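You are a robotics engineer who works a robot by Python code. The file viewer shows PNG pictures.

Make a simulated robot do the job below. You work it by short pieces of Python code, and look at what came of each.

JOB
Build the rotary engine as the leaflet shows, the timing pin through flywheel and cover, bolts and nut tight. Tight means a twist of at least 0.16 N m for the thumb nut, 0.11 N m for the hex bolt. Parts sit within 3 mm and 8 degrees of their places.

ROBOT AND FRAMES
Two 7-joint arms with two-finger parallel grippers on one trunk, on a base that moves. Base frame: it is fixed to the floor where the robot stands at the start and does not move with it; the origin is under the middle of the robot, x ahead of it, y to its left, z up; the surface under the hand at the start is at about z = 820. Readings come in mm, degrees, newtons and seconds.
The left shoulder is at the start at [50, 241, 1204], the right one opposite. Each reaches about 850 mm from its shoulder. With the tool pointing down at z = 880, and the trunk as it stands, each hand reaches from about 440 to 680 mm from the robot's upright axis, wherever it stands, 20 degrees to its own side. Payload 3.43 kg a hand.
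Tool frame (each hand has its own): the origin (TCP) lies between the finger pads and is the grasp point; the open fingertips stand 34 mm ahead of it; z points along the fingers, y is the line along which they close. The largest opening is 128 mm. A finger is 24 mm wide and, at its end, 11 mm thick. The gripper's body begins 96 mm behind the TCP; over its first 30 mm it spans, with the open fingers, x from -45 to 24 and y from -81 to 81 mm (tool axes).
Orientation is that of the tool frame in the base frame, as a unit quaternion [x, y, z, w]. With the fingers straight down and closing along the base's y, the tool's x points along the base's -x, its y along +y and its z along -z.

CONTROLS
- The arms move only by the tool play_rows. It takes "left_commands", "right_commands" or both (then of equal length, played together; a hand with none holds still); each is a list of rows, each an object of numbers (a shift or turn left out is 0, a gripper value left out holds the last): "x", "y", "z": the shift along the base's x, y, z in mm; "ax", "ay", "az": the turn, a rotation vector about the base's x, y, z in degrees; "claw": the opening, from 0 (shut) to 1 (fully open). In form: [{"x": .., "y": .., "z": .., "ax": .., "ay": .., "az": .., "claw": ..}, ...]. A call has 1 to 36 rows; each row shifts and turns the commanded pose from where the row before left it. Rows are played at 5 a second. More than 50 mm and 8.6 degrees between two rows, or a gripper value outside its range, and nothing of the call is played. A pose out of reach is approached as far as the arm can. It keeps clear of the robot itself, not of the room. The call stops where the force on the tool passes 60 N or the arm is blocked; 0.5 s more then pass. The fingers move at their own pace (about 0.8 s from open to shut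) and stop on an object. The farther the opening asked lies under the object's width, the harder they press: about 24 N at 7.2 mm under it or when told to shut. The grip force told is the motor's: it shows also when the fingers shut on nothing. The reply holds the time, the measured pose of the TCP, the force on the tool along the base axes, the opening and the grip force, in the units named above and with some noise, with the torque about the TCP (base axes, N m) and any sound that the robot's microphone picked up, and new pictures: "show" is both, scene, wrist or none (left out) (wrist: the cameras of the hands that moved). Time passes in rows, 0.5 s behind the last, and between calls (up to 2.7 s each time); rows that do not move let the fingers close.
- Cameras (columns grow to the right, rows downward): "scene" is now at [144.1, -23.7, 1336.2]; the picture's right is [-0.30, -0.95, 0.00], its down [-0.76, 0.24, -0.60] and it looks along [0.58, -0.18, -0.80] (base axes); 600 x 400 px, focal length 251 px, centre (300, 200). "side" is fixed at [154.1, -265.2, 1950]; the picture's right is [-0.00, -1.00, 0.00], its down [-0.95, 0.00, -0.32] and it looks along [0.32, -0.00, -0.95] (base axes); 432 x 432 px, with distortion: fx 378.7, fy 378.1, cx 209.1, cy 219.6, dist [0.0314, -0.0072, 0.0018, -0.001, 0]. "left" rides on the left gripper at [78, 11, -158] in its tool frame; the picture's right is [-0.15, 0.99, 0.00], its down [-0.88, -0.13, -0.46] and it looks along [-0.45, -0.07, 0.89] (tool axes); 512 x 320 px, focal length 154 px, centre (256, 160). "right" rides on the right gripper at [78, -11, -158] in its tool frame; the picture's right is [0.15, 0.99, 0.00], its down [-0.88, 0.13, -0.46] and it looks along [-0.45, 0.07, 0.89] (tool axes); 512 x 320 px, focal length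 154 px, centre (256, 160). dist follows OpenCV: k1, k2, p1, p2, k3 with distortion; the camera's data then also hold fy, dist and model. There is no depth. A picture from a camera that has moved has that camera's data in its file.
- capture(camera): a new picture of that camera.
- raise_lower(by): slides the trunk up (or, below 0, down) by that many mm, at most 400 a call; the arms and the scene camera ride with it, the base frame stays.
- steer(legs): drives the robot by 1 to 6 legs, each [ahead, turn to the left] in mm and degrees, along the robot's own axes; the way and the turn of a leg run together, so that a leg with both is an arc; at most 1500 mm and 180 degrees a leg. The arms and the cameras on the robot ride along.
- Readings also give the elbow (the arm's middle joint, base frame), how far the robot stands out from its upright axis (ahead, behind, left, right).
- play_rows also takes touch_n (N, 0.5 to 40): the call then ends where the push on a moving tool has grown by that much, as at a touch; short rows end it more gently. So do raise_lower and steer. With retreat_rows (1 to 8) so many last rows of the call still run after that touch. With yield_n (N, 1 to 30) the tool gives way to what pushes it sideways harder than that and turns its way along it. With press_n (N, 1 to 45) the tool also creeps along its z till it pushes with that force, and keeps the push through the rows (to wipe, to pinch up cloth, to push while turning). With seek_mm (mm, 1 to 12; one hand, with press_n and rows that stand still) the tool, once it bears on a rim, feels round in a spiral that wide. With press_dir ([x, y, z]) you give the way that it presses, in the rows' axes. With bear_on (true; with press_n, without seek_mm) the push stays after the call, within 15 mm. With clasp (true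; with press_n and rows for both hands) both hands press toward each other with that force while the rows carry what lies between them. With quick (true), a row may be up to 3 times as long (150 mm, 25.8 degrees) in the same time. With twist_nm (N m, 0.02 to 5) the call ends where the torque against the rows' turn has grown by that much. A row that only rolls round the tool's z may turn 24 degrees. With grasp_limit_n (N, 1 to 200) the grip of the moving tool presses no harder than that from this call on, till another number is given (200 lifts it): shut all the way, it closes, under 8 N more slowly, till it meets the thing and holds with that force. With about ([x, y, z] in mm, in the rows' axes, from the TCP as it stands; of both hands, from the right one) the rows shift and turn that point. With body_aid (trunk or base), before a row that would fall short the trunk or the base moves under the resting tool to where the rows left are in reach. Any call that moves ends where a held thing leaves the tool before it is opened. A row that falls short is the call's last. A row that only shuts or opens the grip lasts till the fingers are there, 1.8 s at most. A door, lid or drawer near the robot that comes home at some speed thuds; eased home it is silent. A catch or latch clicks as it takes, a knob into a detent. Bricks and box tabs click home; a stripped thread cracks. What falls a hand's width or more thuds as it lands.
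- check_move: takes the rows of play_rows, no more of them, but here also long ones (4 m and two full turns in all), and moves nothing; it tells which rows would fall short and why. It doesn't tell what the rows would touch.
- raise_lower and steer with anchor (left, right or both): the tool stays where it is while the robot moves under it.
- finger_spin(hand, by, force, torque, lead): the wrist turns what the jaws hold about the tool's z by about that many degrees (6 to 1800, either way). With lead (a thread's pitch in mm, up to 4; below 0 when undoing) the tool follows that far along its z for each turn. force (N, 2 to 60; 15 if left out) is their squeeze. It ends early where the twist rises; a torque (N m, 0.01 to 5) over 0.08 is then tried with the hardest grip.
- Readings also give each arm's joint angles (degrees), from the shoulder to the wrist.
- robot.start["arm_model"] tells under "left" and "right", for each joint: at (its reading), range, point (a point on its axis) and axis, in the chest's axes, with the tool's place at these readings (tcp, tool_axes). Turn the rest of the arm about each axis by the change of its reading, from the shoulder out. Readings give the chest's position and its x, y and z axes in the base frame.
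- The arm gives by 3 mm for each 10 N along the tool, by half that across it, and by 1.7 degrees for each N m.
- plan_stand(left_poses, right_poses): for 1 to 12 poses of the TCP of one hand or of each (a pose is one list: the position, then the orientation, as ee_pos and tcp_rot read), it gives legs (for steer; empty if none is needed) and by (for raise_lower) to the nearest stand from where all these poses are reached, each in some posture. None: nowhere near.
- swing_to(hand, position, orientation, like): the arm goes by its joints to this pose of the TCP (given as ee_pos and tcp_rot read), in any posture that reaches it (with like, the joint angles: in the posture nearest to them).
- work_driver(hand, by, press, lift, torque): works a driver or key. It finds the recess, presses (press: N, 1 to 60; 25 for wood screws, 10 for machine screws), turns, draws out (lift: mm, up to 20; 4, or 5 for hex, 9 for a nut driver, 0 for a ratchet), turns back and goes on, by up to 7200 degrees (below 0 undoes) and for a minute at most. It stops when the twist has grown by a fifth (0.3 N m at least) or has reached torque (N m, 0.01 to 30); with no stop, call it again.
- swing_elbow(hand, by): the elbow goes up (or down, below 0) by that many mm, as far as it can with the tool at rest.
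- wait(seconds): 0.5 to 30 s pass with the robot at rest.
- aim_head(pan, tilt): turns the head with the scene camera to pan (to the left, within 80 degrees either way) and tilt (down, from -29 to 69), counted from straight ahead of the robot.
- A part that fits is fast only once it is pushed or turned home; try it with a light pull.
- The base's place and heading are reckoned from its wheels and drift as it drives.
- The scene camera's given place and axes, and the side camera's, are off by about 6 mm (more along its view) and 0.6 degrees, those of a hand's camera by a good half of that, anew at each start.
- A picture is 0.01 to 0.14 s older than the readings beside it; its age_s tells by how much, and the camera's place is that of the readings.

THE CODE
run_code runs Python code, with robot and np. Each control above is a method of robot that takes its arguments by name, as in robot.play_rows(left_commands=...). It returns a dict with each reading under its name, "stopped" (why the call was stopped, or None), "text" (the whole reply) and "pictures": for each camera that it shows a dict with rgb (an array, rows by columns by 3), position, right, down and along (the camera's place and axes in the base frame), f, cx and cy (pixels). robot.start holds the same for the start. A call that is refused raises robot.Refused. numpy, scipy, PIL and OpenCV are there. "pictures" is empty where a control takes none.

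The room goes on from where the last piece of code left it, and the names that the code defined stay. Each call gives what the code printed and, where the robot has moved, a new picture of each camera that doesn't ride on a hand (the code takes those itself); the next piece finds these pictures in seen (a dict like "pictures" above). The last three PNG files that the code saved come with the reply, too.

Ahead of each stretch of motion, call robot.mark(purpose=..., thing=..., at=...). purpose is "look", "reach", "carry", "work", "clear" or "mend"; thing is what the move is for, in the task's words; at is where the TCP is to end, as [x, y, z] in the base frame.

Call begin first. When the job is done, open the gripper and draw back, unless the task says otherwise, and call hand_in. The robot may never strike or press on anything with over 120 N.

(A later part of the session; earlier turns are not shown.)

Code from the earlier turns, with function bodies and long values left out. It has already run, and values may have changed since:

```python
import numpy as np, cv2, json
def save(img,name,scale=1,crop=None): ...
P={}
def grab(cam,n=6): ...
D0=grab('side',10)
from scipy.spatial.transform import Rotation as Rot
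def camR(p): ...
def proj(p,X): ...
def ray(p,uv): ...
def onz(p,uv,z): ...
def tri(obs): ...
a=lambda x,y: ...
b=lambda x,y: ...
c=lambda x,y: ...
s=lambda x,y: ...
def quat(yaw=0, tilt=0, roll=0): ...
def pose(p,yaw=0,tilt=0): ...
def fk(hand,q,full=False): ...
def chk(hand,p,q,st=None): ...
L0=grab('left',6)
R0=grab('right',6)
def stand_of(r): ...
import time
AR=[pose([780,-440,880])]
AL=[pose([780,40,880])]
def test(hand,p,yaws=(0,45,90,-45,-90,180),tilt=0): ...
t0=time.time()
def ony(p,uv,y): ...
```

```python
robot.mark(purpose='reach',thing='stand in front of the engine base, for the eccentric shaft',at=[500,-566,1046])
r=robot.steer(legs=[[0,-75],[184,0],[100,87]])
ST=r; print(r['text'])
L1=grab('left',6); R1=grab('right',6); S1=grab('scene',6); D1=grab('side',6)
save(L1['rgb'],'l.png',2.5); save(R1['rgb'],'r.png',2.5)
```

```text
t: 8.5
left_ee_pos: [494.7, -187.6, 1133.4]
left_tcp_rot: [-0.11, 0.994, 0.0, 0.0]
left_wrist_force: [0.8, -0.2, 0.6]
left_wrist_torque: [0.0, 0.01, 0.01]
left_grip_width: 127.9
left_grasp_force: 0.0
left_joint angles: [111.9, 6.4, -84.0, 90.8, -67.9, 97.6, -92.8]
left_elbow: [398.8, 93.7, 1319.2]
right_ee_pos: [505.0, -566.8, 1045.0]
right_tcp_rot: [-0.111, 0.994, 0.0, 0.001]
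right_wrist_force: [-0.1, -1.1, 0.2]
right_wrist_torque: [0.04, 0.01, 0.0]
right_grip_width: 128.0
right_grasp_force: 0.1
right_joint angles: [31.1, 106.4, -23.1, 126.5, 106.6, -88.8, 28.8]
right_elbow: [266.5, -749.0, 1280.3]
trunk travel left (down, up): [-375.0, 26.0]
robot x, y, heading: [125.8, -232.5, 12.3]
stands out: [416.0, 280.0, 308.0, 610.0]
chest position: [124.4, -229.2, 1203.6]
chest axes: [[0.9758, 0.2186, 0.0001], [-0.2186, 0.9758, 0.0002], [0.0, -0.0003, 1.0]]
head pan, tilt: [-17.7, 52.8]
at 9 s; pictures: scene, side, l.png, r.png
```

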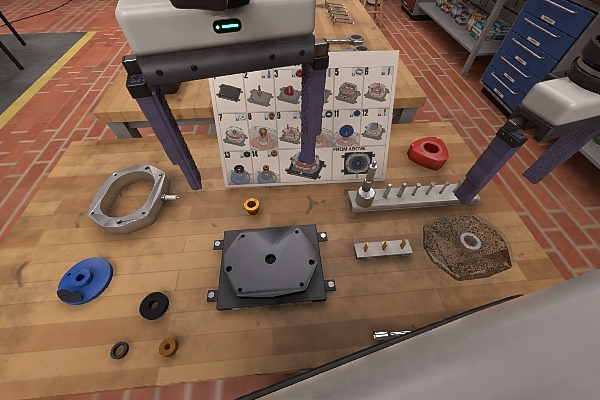

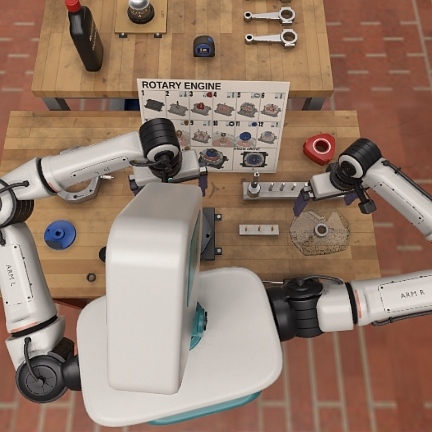

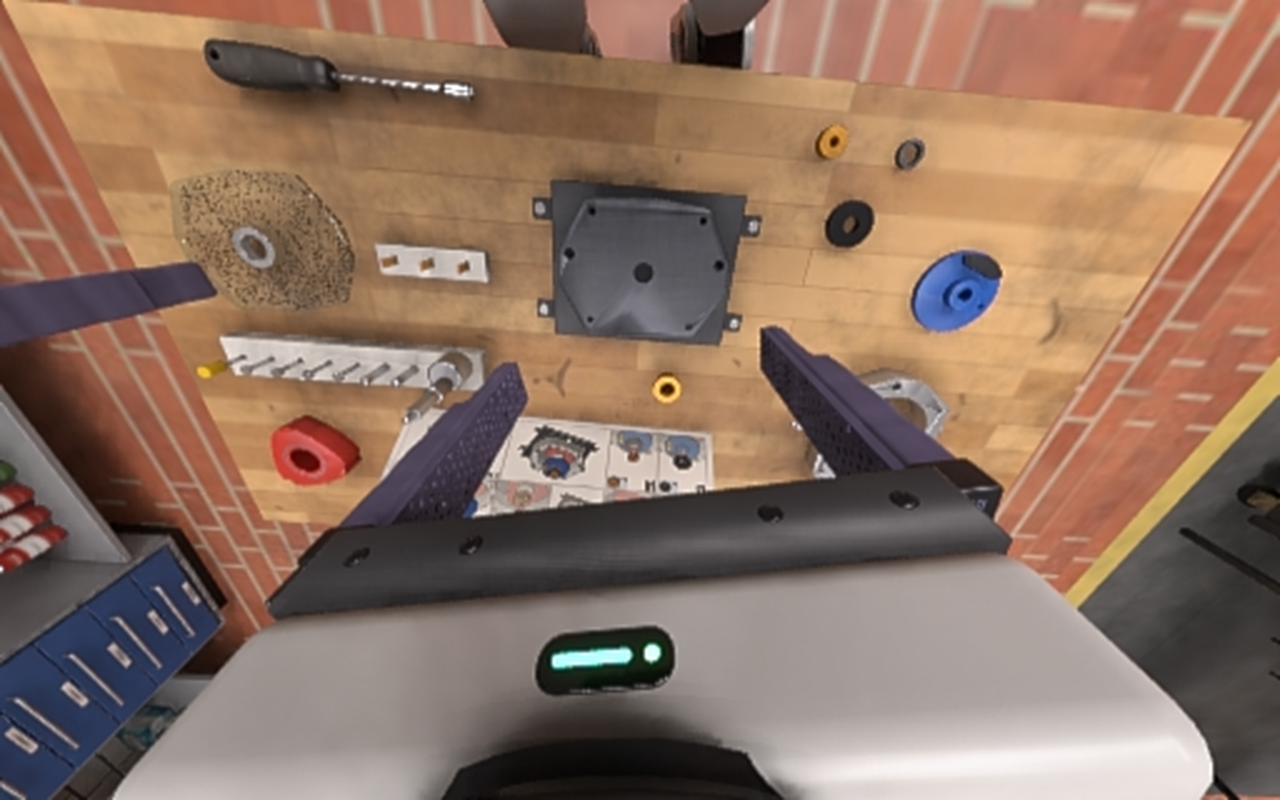

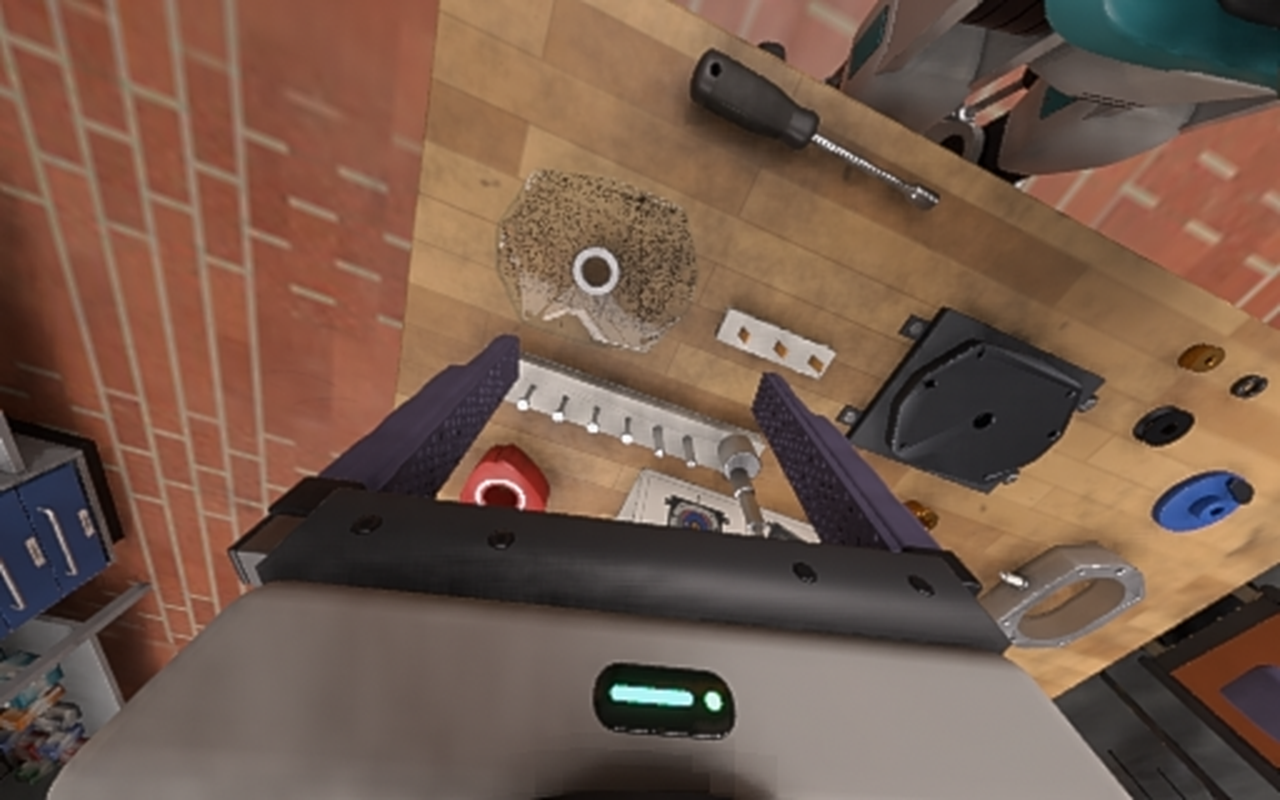

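```python
for i in range(4):
    p=robot.capture(camera='right')['pictures']['right']; print(p['position'].tolist(),p['along'].tolist())
def RQ(q): return q if isinstance(q,Rot) else Rot.from_quat(q)
def yawof(q):
    x=-RQ(q).as_matrix()[:,0]; return np.degrees(np.arctan2(x[1],x[0]))
CMD={}
def sync(hand,r=None):
    r=r or ST
    CMD[hand]=dict(p=np.array(r[hand+'_ee_pos'],float),R=Rot.from_quat(r[hand+'_tcp_rot']),c=CMD.get(hand,{}).get('c',1.0))
sync('left'); sync('right')
from scipy.spatial.transform import Slerp
from scipy.ndimage import gaussian_filter1d
def dense(hand,wps,blend=25,start=None):
    s0=start or CMD[hand]
    Ps=[s0['p']]; Rs=[s0['R']]; Cs=[s0['c']]
    for w in wps:
        Ps.append(np.array(w[0],float)); Rs.append(Rs[-1] if len(w)<2 or w[1] is None else RQ(w[1])); Cs.append(Cs[-1] if len(w)<3 or w[2] is None else w[2])
    L=[0]
    for i in range(1,len(Ps)):
        L.append(L[-1]+max(np.linalg.norm(Ps[i]-Ps[i-1]),np.degrees((Rs[i]*Rs[i-1].inv()).magnitude())*50/8.6,1e-3))
    L=np.array(L); Ps=np.array(Ps)
    def at(s):
        s=np.clip(s,0,L[-1])
        p=np.array([np.interp(s,L,Ps[:,k]) for k in range(3)])
        for i in range(1,len(L)-1):   # round the corners
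            b=min(blend,(L[i]-L[i-1])/2,(L[i+1]-L[i])/2)
            if b>0 and abs(s-L[i])<b:
                u=(s-L[i]+b)/(2*b)
                A=Ps[i]+(Ps[i-1]-Ps[i])*b/(L[i]-L[i-1]); B=Ps[i]+(Ps[i+1]-Ps[i])*b/(L[i+1]-L[i])
                p=(1-u)**2*A+2*u*(1-u)*Ps[i]+u*u*B
        return p,Slerp(L,Rot.concatenate(Rs))(s),float(np.interp(s,L,Cs))
    return L[-1],at
def profile(n,ramp=2):
    w=np.array([min(1,(i+1)/(ramp+1),(n-i)/(ramp+1)) for i in range(n)],float); return np.cumsum(w)/w.sum()
def nrows(Lt,v,ramp=2):
    n=1
    while np.max(np.diff(np.r_[0,profile(n,ramp)]))*Lt>v: n+=1
    return n
def mkrows(hand,at,Lt,n,ramp=2,start=None):
    s0=start or CMD[hand]; p0,R0_,c0=s0['p'],s0['R'],s0['c']; rows=[]
    for u in profile(n,ramp):
        p,R,c=at(u*Lt); d=p-p0; rv=(R*R0_.inv()).as_rotvec(degrees=True)
        row=dict(x=d[0],y=d[1],z=d[2],ax=rv[0],ay=rv[1],az=rv[2])
        if abs(c-c0)>1e-6: row['claw']=min(1,max(0,c))
        rows.append({k:round(float(v),4) for k,v in row.items()}); p0,R0_,c0=p,R,c
    return rows,dict(p=p0,R=R0_,c=c0)
def plan(left=None,right=None,v=46,blend=25,ramp=2):
    D={h:dense(h,w,blend) for h,w in (('left',left),('right',right)) if w is not None}
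    n=max(nrows(Lt,v,ramp) for Lt,_ in D.values())
    return {h:mkrows(h,at,Lt,n,ramp) for h,(Lt,at) in D.items()}
def rep(r,hands=('left','right')):
    print('t',r['t'],'stopped:',r['stopped'])
    for h in hands:
        R=Rot.from_quat(r[h+'_tcp_rot']); z=R.as_matrix()[:,2]
        print(' ',h,r[h+'_ee_pos'],'err',np.array(r[h+'_ee_pos'])-CMD[h]['p'],'yaw %.1f'%yawof(R),'lean',np.round(np.degrees(z[:2]),1),'F',r[h+'_wrist_force'],'T',r[h+'_wrist_torque'],'w',r[h+'_grip_width'],'g',r[h+'_grasp_force'],'q',np.round(r[h+'_joint angles']).astype(int).tolist())
    known={'t','stopped','text','pictures','trunk travel left (down, up)','robot x, y, heading','stands out','chest position','chest axes','head pan, tilt'}
    for k,v in r.items():
        if k not in known and not k.startswith(('left_','right_')): print('  *',k,':',v)
def check(left=None,right=None,**kw):
    pl=plan(left,right,**kw); print('rows',len(list(pl.values())[0][0]))
    print(robot.check_move(**{h+'_commands':v[0][:36] for h,v in pl.items()})['text'])
def go(left=None,right=None,v=46,blend=25,ramp=2,hold=0,**kw):
    global ST
    pl=plan(left,right,v,blend,ramp); rows={h:pl[h][0]+[{}]*hold for h in pl}; n=len(list(rows.values())[0])
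    for i in range(0,n,36):
        r=robot.play_rows(**{h+'_commands':[x if x else {'x':0} for x in rows[h][i:i+36]] for h in rows},**kw); ST=r
        if r['stopped']: break
    for h in pl: CMD[h]=pl[h][1]
    rep(r,list(pl))
    if r['stopped']:
        for h in pl: sync(h,r)
    return r
LW=[([560,60,1100],quat(0)),([640,130,1040],quat(-10))]
check(left=LW)
check(left=LW,right=[([600,-420,1070],quat(50),0.4),([690,-200,1005],quat(90),0.25)])
```

```text
[430.9, -595.4, 1203.3] [0.4248, 0.1649, -0.8901]
[430.9, -595.4, 1203.3] [0.4248, 0.1649, -0.8901]
[430.9, -595.4, 1203.3] [0.4248, 0.1649, -0.8901]
[430.9, -595.4, 1203.3] [0.4248, 0.1649, -0.8901]
rows 11
every row is in reach
rows 13
every row is in reach
at 9 s; pictures: scene, side
```

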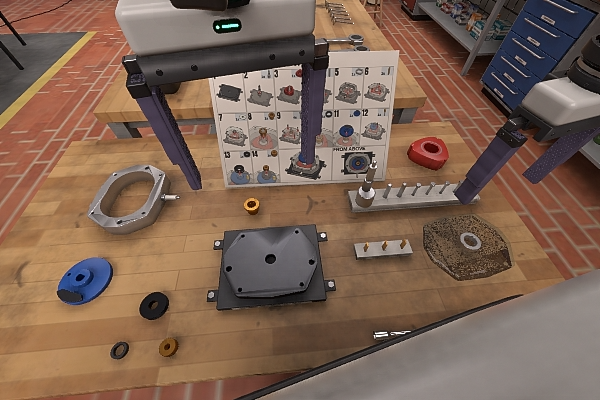

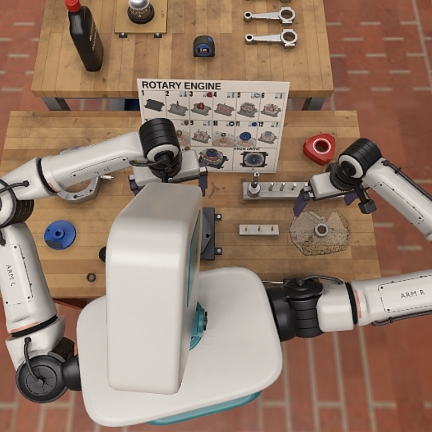

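```python
h=lambda x,y:(x/2.5,y/2.5)
print('center',tri([(S1,(270.5,259)),(L1,h(643,273)),(R1,h(985,421))]))
print('shaft',tri([(S1,(375,154)),(L1,h(410,416))]))
print('nut',tri([(S1,(169.5,346.5)),(L1,h(833,141)),(R1,h(1207,357))]))
print('cover',tri([(S1,(470.5,240.5)),(L1,h(252,246)),(R1,h(596,271))]))
print('rotor',tri([(S1,(430,147)),(L1,h(306,459)),(R1,h(500,496))]))
print('leafTR',tri([(S1,(399,50)),(D1,s(1119,86))]))
print('leafBL',tri([(S1,(226,186)),(D1,s(133,703))]))
print('leafBR',tri([(L1,h(409,409)),(D1,s(1024,719))]))
save(S1['rgb'],'a.png',6,(200,40,410,200))
save(S1['rgb'],'b.png',6,(330,125,530,290))
```

```text
center (array([ 488.2, -181.7,  853.5]), [[1.0, 0.6], [0.4, 1.3], [0.8, -0.6]])
shaft (array([ 585.9, -373.1, 1027.4]), [[-5.1, 3.9], [-5.8, 2.3]])
nut (array([350.6,  -2.7, 834.3]), [[1.3, 0.4], [0.5, 1.2], [1.0, -0.5]])
cover (array([ 494. , -611.7,  845. ]), [[-0.7, 1.7], [-1.3, 1.5], [0.4, -0.4]])
rotor (array([ 776.7, -636.2,  854.3]), [[0.3, 3.5], [-1.1, 2.3], [0.5, 0.8]])
leafTR (array([ 833.5, -485.1, 1100.3]), [[-0.0, -0.0], [0.0, 0.0]])
leafBL (array([689.5, -75.2, 861.1]), [[0.5, -0.2], [-0.4, 0.1]])
leafBR (array([ 692. , -486. ,  831.6]), [[0.1, 0.8], [0.2, 0.8]])
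at 9 s; pictures: a.png, b.png
```

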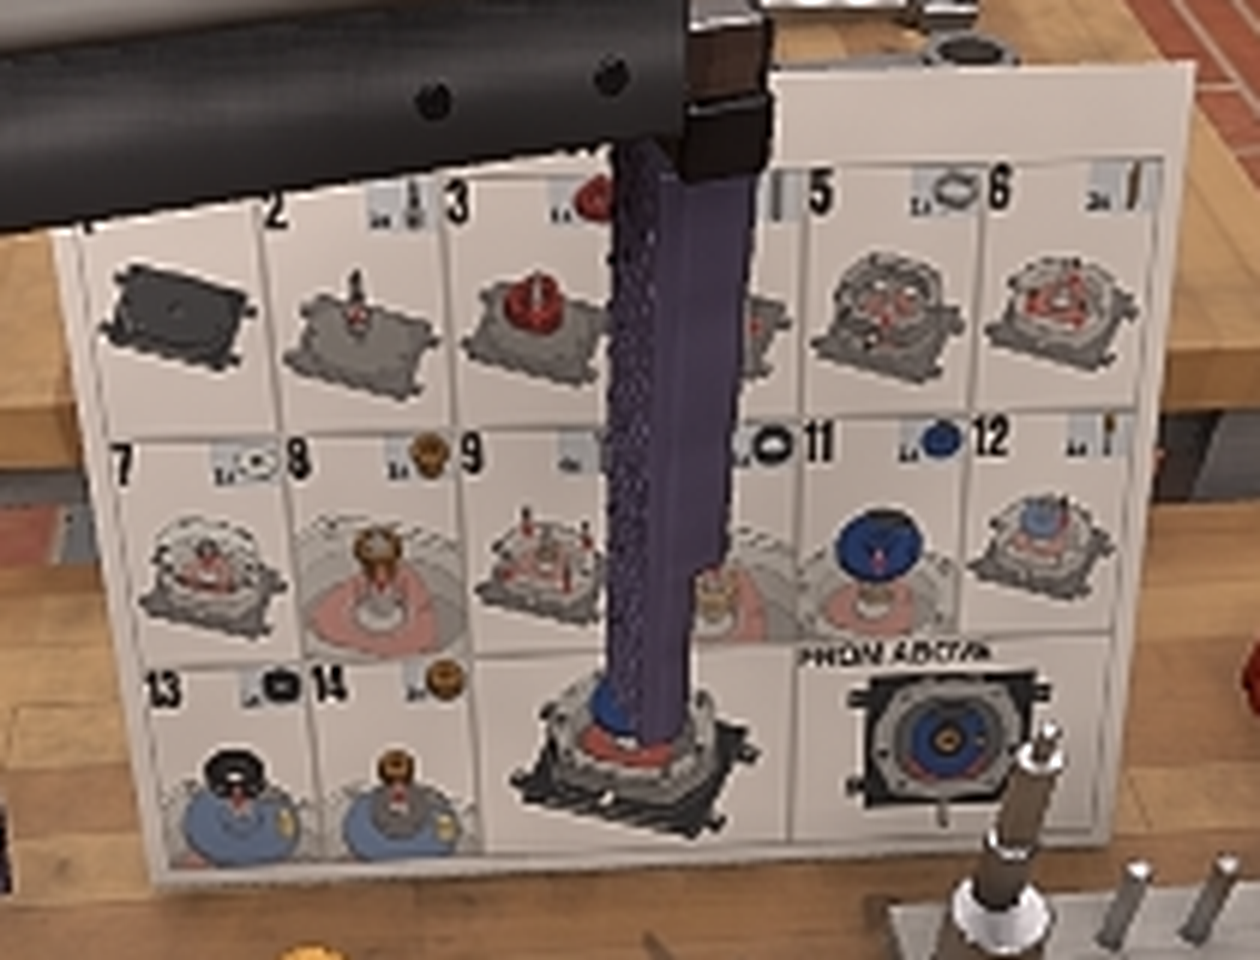

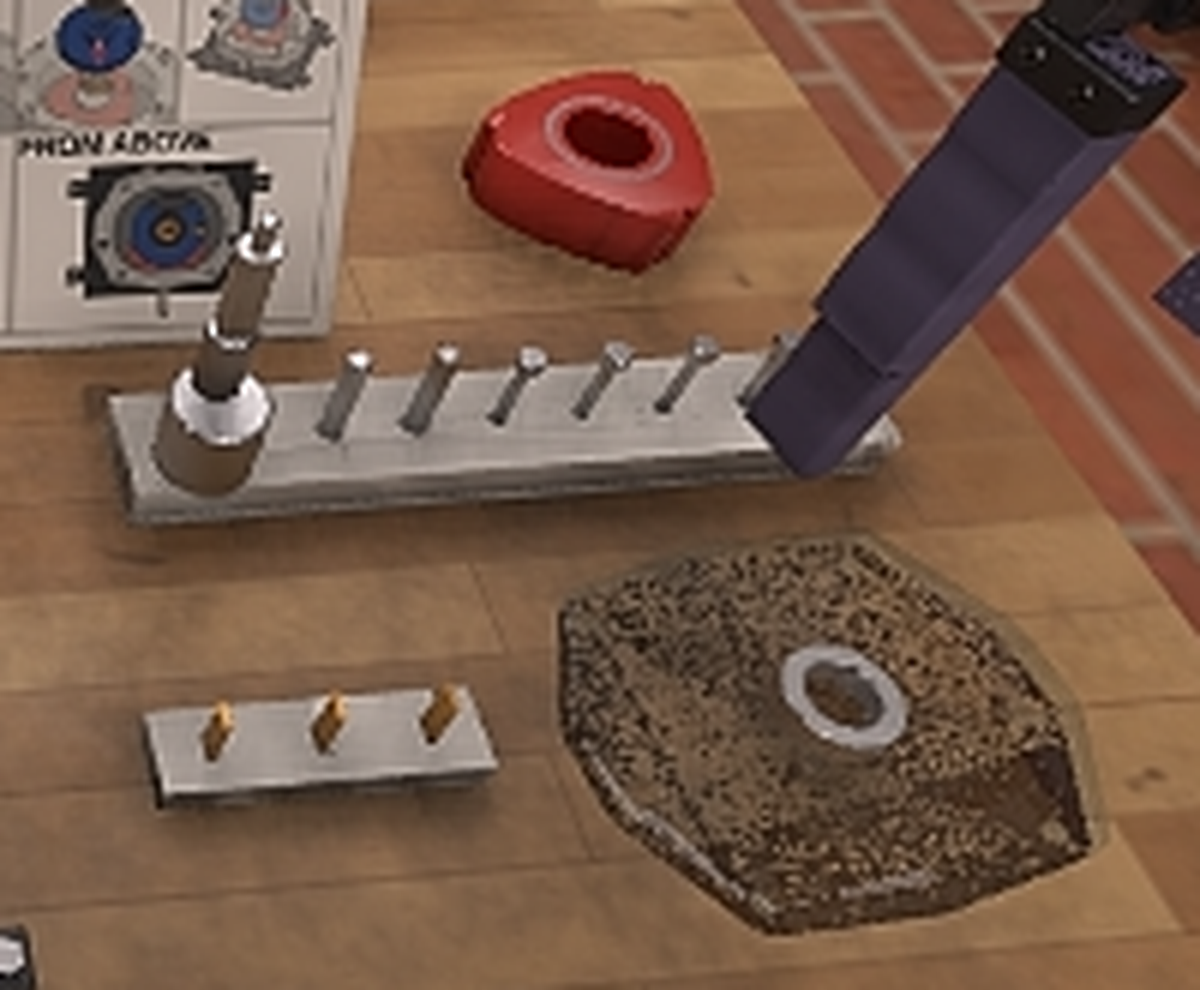

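```python
robot.mark(purpose='reach',thing='eccentric shaft (reading the leaflet on the way in)',at=[675,-350,1025])
r=go(left=[([570,70,1100],quat(0)),([620,130,1030],quat(-10),0.6)],right=[([590,-460,1055],quat(50),0.6),([675,-350,1025],quat(90),0.35)])
L2=grab('left',6); R2=grab('right',8); S2=grab('scene',8); D2=grab('side',6)
print(CMD)
LO=np.array([697,-68,830.]); LU=np.array([0,-1,0.]); LV=np.array([137,0,270.]); LV/=np.linalg.norm(LV)
def rect(p,O,U,V,u0,u1,v0,v1,s):
    us=np.arange(u0,u1,1/s); vs=np.arange(v1,v0,-1/s); uu,vv=np.meshgrid(us,vs)
    X=O+uu[...,None]*U+vv[...,None]*V; m=(proj(p,X.reshape(-1,3))-0.5).reshape(len(vs),len(us),2).astype(np.float32)
    return cv2.remap(p['rgb'],m[...,0],m[...,1],cv2.INTER_CUBIC)
save(R2['rgb'],'r.png',2.5); save(rect(R2,LO,LU,LV,130,440,-10,290,4),'lf.png'); save(L2['rgb'],'l.png',2.5)
```

```text
t 12.0 stopped: None
  left [620.3, 131.4, 1027.1] err [ 0.3  1.4 -2.9] yaw -9.9 lean [-0.  -0.1] F [-0.8, -0.4, 0.2] T [0.0, 0.02, 0.0] w 76.5 g 0.0 q [97, 36, -90, 73, -86, 95, -166]
  right [672.6, -350.6, 1024.7] err [-2.4 -0.6 -0.3] yaw 89.8 lean [-0.1 -0.2] F [0.8, 0.1, -0.5] T [0.01, 0.02, 0.0] w 45.0 g 0.0 q [85, 42, -73, 89, 86, -104, -31]
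  * left joints allow a turn about the tool's z of : [0.0, -340.0]
  * right joints allow a turn about the tool's z of : [200.0, -140.0]
{'left': {'p': array([ 620.,  130., 1030.]), 'R': Rotation.from_matrix(array([[-1. ,  0.2,  0. ],
                            [ 0.2,  1. ,  0. ],
                            [ 0. ,  0. , -1. ]])), 'c': 0.6}, 'right': {'p': array([ 675., -350., 1025.]), 'R': Rotation.from_matrix(array([[-0., -1.,  0.],
                            [-1.,  0.,  0.],
                            [-0.,  0., -1.]])), 'c': 0.35}}
at 12 s; pictures: scene, side, r.png, lf.png, l.png
```

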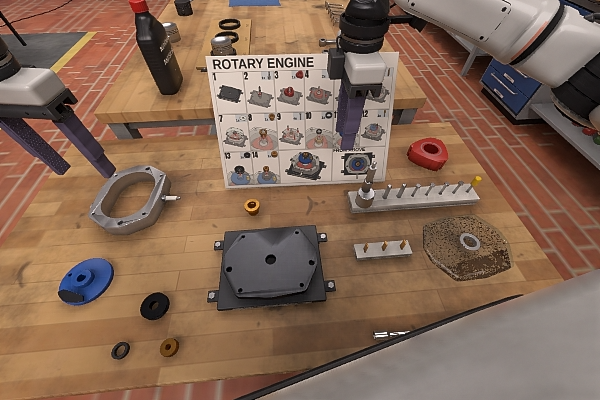

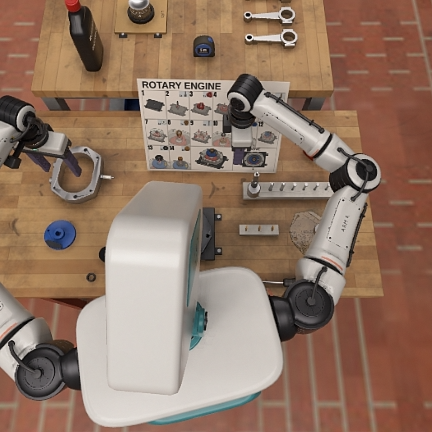

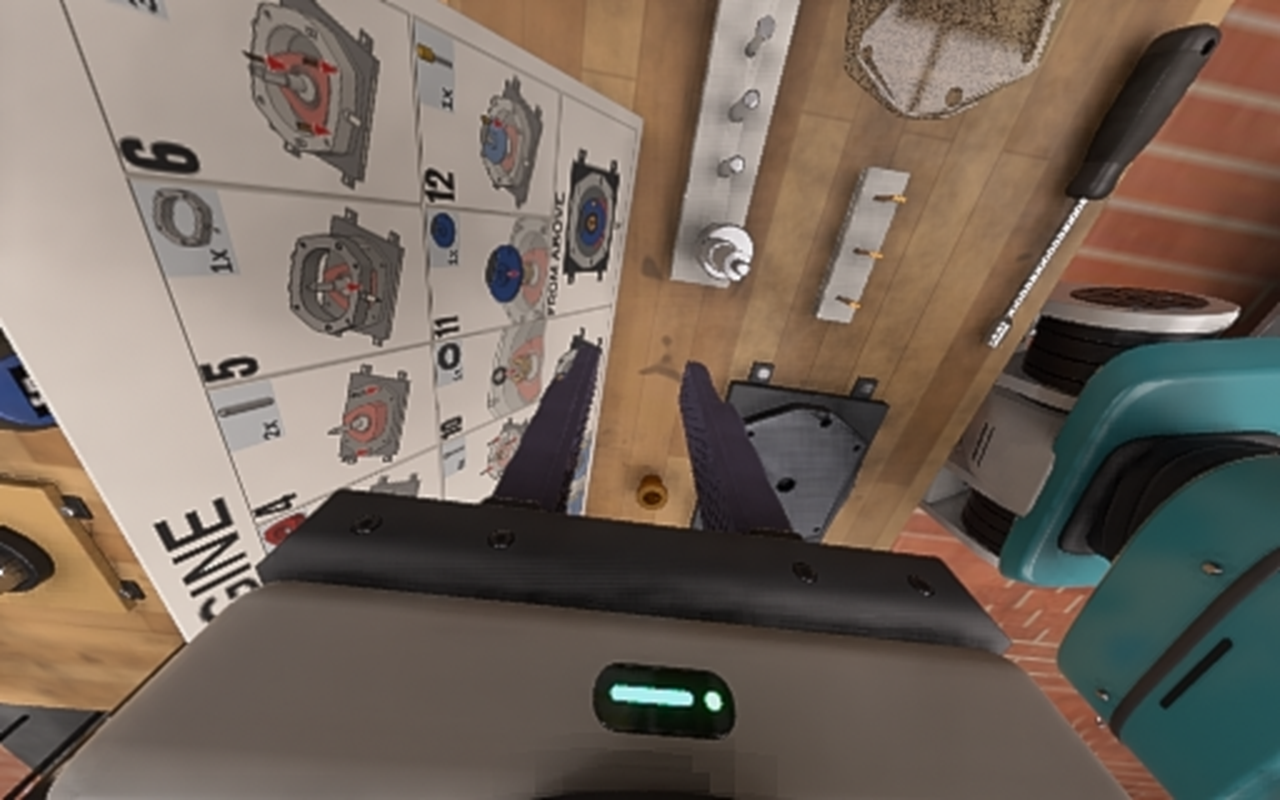

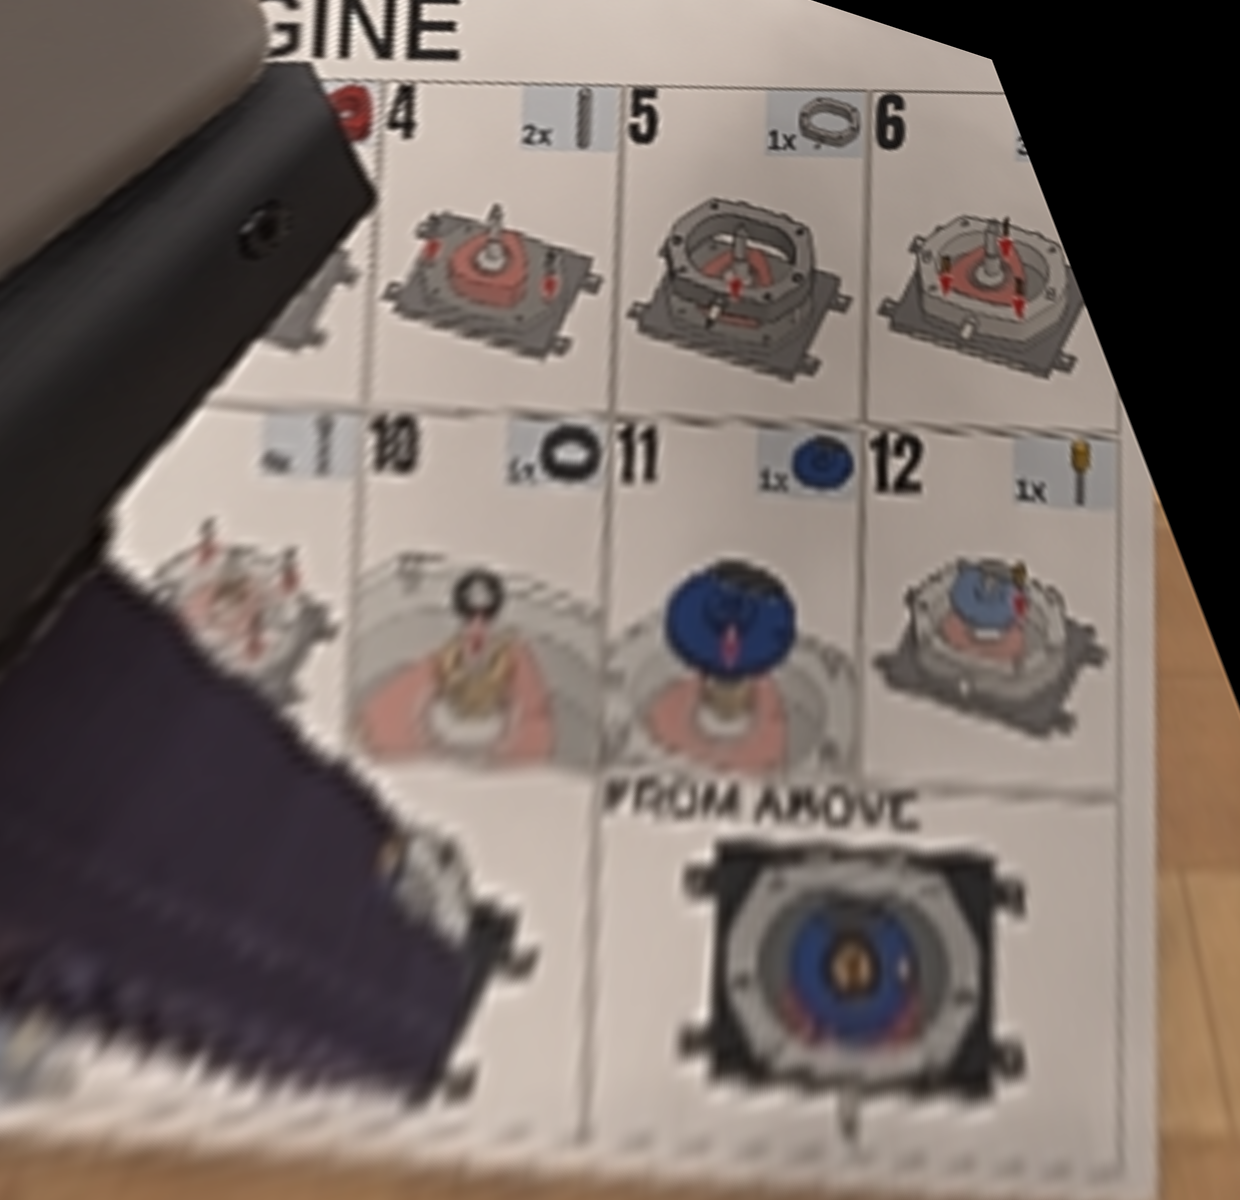

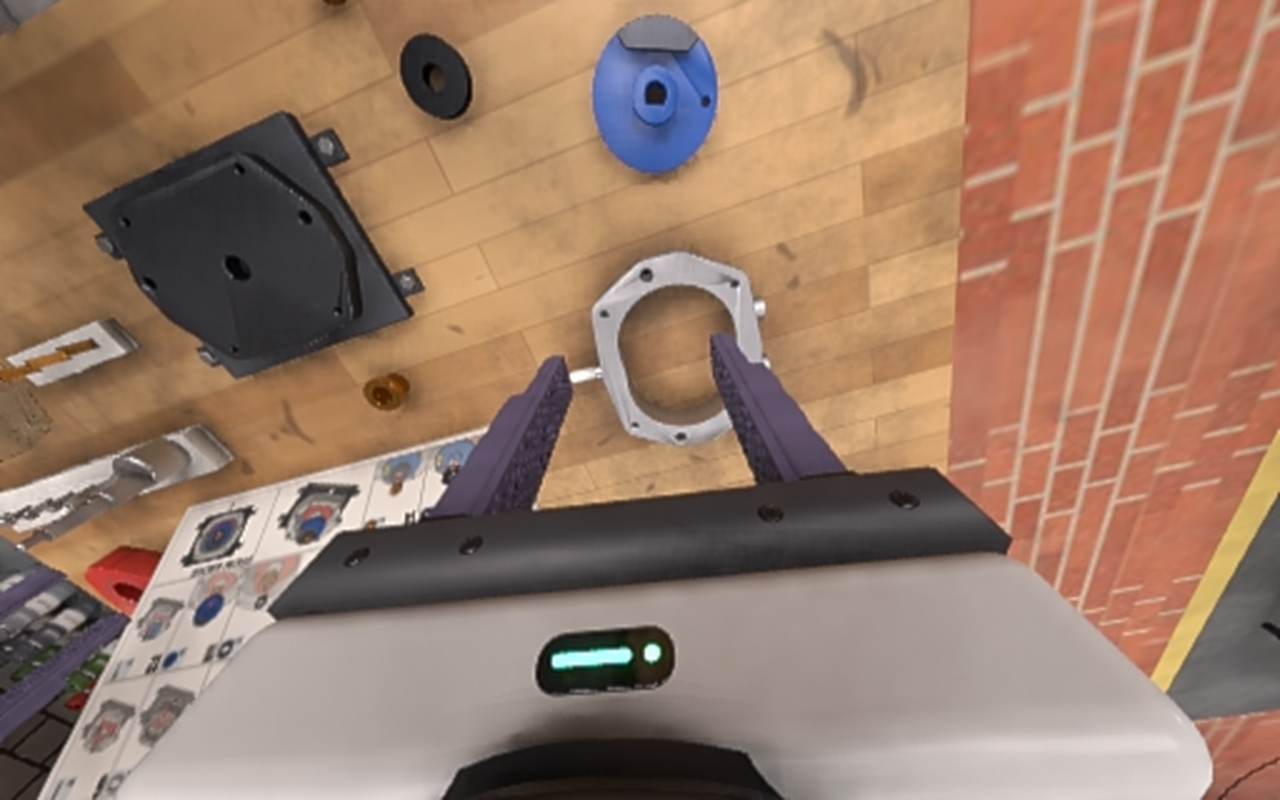

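```python
CAMT={'left':np.array([78,11,-158.]),'right':np.array([78,-11,-158.])}
def nomR(hand):
    p=P[hand]; R=Rot.from_quat(robot.start[hand+'_tcp_rot']).as_matrix()
    return camR(p)@R
for hnd in ('left','right'): print(np.round(nomR(hnd),4).tolist())
for i in range(6):
    r=robot.wait(seconds=0.5); p=robot.capture(camera='right')['pictures']['right']
    print(r['right_ee_pos'],r['right_tcp_rot'],p['position'].tolist(),p['along'].tolist(),r['right_joint angles'],r['right_wrist_force'])
save(R2['rgb'],'a.png',12,(255,30,335,125))
save(S2['rgb'],'b.png',14,(340,145,410,220))
save(L2['rgb'],'c.png',10,(0,160,110,230))
```

```text
[[-0.1463, 0.9892, -0.0014], [-0.8788, -0.1306, -0.4591], [-0.4543, -0.0659, 0.8884]]
[[0.1452, 0.9894, 0.0022], [-0.8795, 0.1301, -0.4577], [-0.4531, 0.0645, 0.889]]
[672.6, -350.5, 1024.6] [-0.706, 0.708, -0.001, -0.002] [685.8, -427.6, 1183.3] [-0.0664, 0.4475, -0.8917] [85.0, 42.0, -72.9, 89.2, 85.9, -104.0, -31.1] [-0.3, -0.3, 0.8]
[672.6, -350.5, 1024.6] [-0.706, 0.708, -0.001, -0.002] [685.8, -427.6, 1183.3] [-0.0665, 0.4476, -0.8917] [85.0, 42.0, -72.9, 89.2, 85.9, -104.0, -31.1] [-0.6, 0.5, 0.0]
[672.6, -350.5, 1024.6] [-0.706, 0.708, -0.001, -0.002] [685.8, -427.6, 1183.3] [-0.0665, 0.4476, -0.8917] [85.0, 42.0, -72.9, 89.2, 85.9, -104.0, -31.1] [-0.9, -0.5, 0.1]
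[672.6, -350.5, 1024.6] [-0.706, 0.708, -0.001, -0.002] [685.8, -427.6, 1183.3] [-0.0665, 0.4476, -0.8917] [85.0, 42.0, -72.9, 89.2, 85.9, -104.0, -31.1] [-1.1, 0.3, 0.3]
[672.6, -350.5, 1024.6] [-0.706, 0.708, -0.001, -0.002] [685.8, -427.6, 1183.3] [-0.0664, 0.4476, -0.8917] [85.0, 42.0, -72.9, 89.2, 85.9, -104.0, -31.1] [0.2, 0.6, -0.3]
[672.6, -350.5, 1024.6] [-0.706, 0.708, -0.001, -0.002] [685.8, -427.6, 1183.3] [-0.0664, 0.4476, -0.8917] [85.0, 42.0, -72.9, 89.2, 85.9, -104.0, -31.1] [-0.4, -0.5, -0.2]
at 15 s; pictures: scene, side, a.png, b.png, c.png
```

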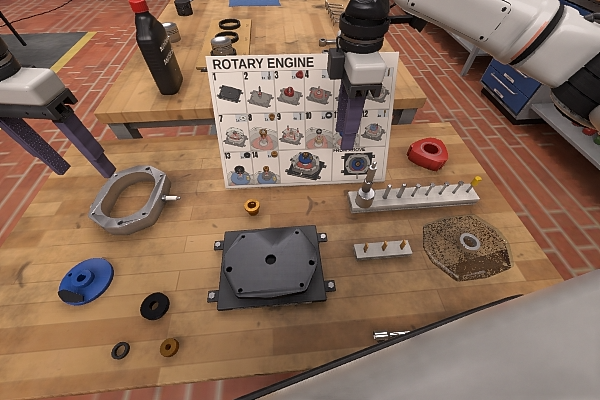

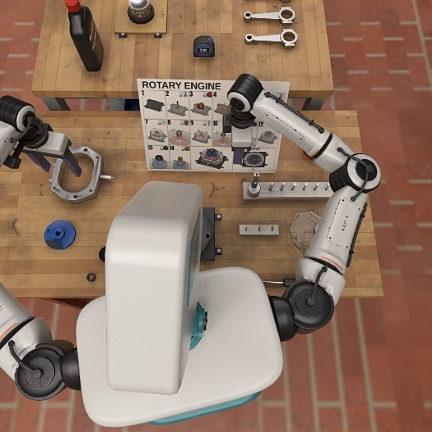

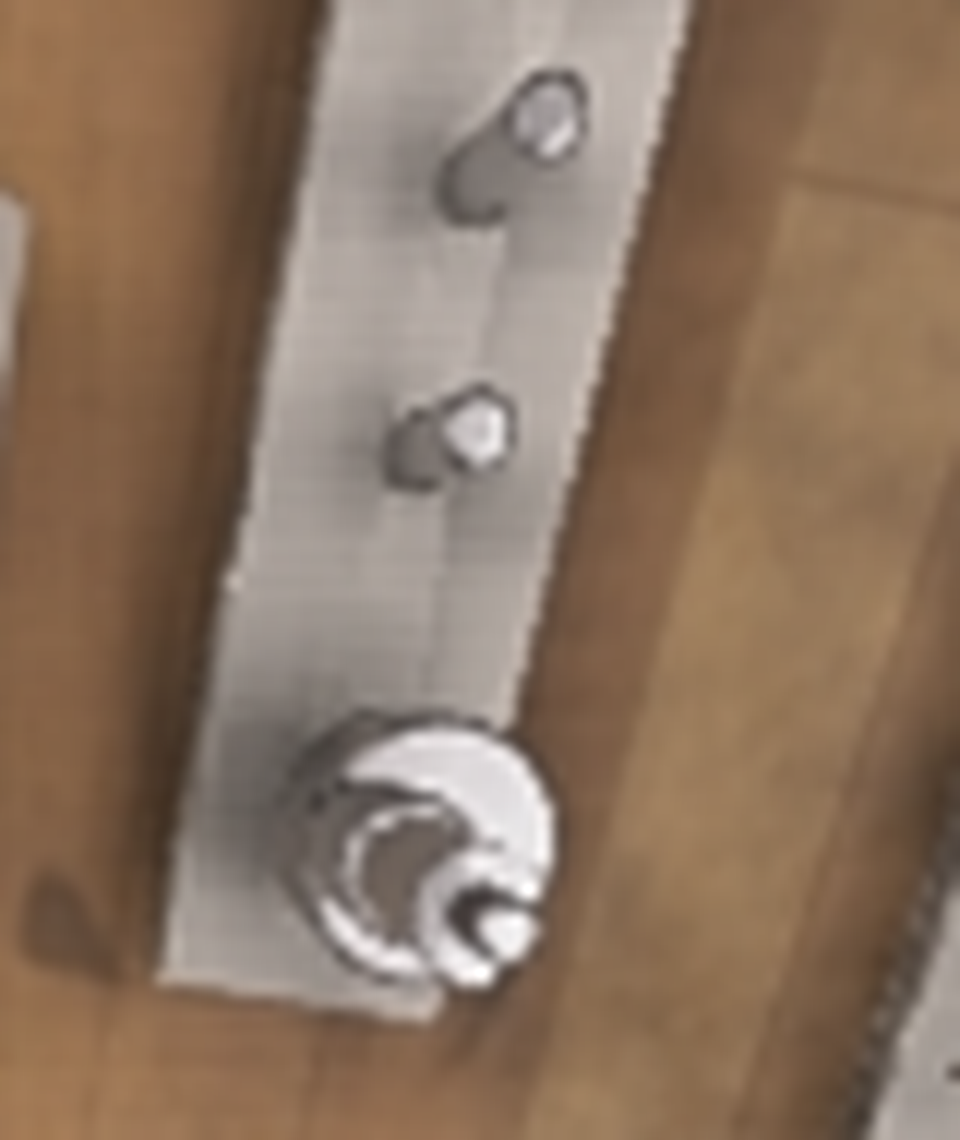

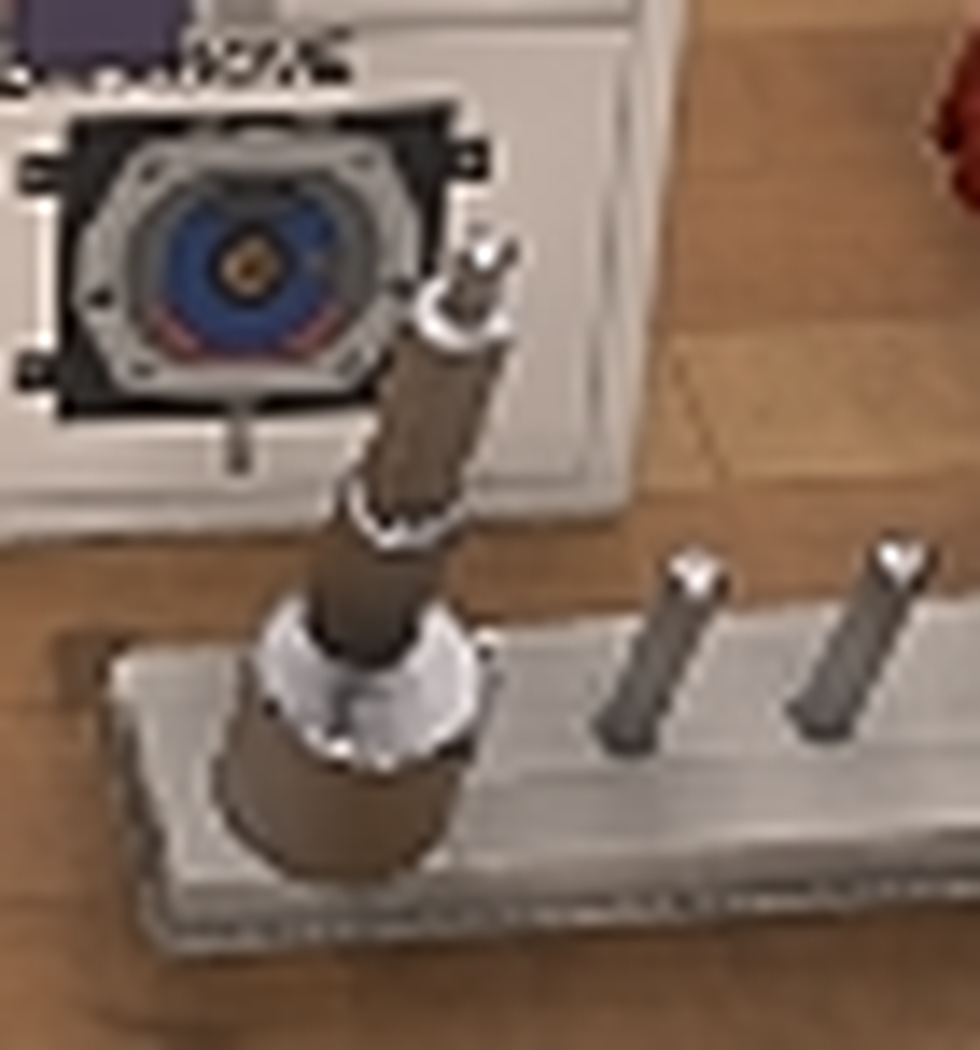

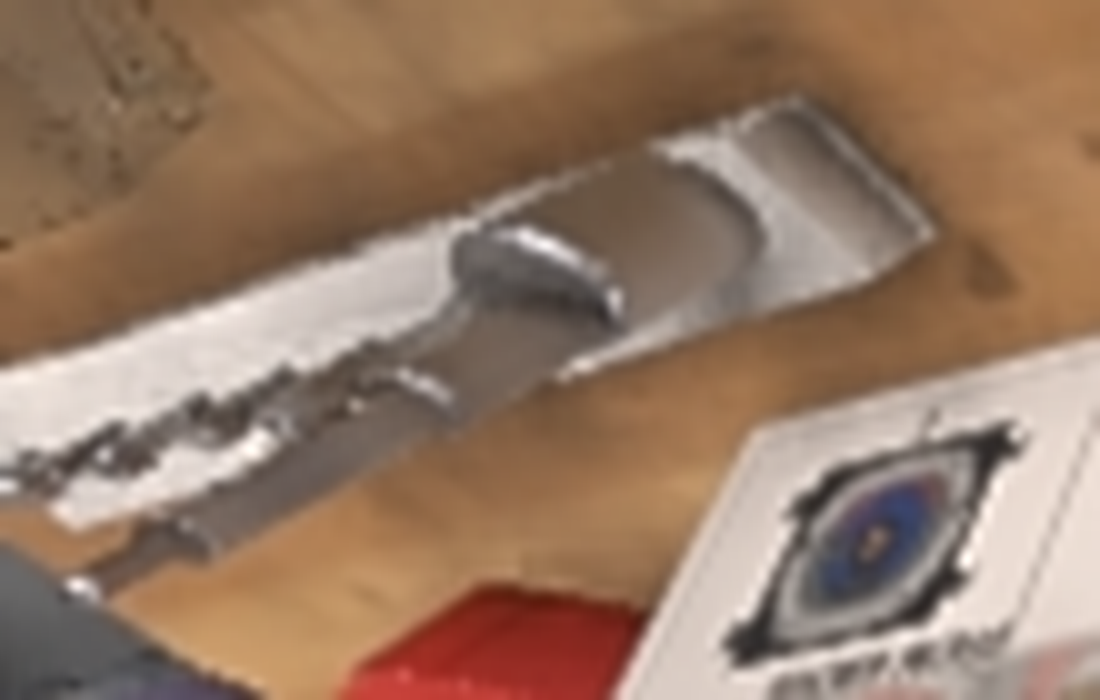

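```python
ZT=826.
GX0,GX1,GY0,GY1=305,905,-760,400; GS=1.0
gx=np.arange(GX1,GX0,-GS); gy=np.arange(GY1,GY0,-GS)
GXX,GYY=np.meshgrid(gx,gy,indexing='ij')
def ortho(p,z=None,img=None,interp=cv2.INTER_CUBIC):
    z=ZT if z is None else z
    X=np.stack([GXX,GYY,np.full_like(GXX,z,dtype=float)],-1).reshape(-1,3)
    dep=((X-p['position'])@np.asarray(p['along'])).reshape(GXX.shape)
    m=(proj(p,X)-0.5).reshape(GXX.shape+(2,)).astype(np.float32); m[dep<20]=-100
    return cv2.remap(p['rgb'] if img is None else img,m[...,0],m[...,1],interp),m
def woodmask(p):
    im=cv2.GaussianBlur(p['rgb'],(0,0),0.7); hsv=cv2.cvtColor(im,cv2.COLOR_RGB2HSV)
    m=((hsv[...,0]>=9)&(hsv[...,0]<=23)&(hsv[...,1]>60)&(hsv[...,1]<165)&(hsv[...,2]>70)).astype(np.uint8)
    m=cv2.morphologyEx(m,cv2.MORPH_CLOSE,np.ones((2,2),np.uint8))
    return cv2.erode(m,np.ones((5,5),np.uint8))
for n_,p_,r_ in [('L0',L0,robot.start),('L2',L2,r)]:
    R=Rot.from_quat(r_['left_tcp_rot']).as_matrix(); print(n_,r_['left_ee_pos'],p_['position']-R@CAMT['left'],fk('left',r_['left_joint angles'])[0]@np.array(r_['chest axes'])+r_['chest position'])
for n_,p_,r_ in [('R0',R0,robot.start),('R2',R2,r)]:
    R=Rot.from_quat(r_['right_tcp_rot']).as_matrix(); print(n_,r_['right_ee_pos'],p_['position']-R@CAMT['right'],fk('right',r_['right_joint angles'])[0]@np.array(r_['chest axes'])+r_['chest position'])
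ims=[]
for p_ in (S2,L1,R2,D0):
    o,_=ortho(p_); mk,_=ortho(p_,img=woodmask(p_),interp=cv2.INTER_NEAREST); ims.append((o*(0.45+0.55*mk[...,None])).astype(np.uint8))
save(np.vstack([np.hstack(ims[:2]),np.hstack(ims[2:])]),'a.png',0.7)
```

```text
L0 [371.4, -38.4, 1133.2] [ 371.   -39.  1133.7] [ 370.2  -39.7 1132.5]
L2 [620.3, 131.4, 1027.2] [ 619.5  133.8 1028.5] [ 620.1  132.9 1029.8]
R0 [296.6, -412.3, 1046.1] [ 296.6 -412.8 1046. ] [ 295.3 -413.4 1044.5]
R2 [672.6, -350.5, 1024.6] [ 674.8 -350.3 1025. ] [ 673.4 -350.2 1025.8]
at 15 s; pictures: a.png
```

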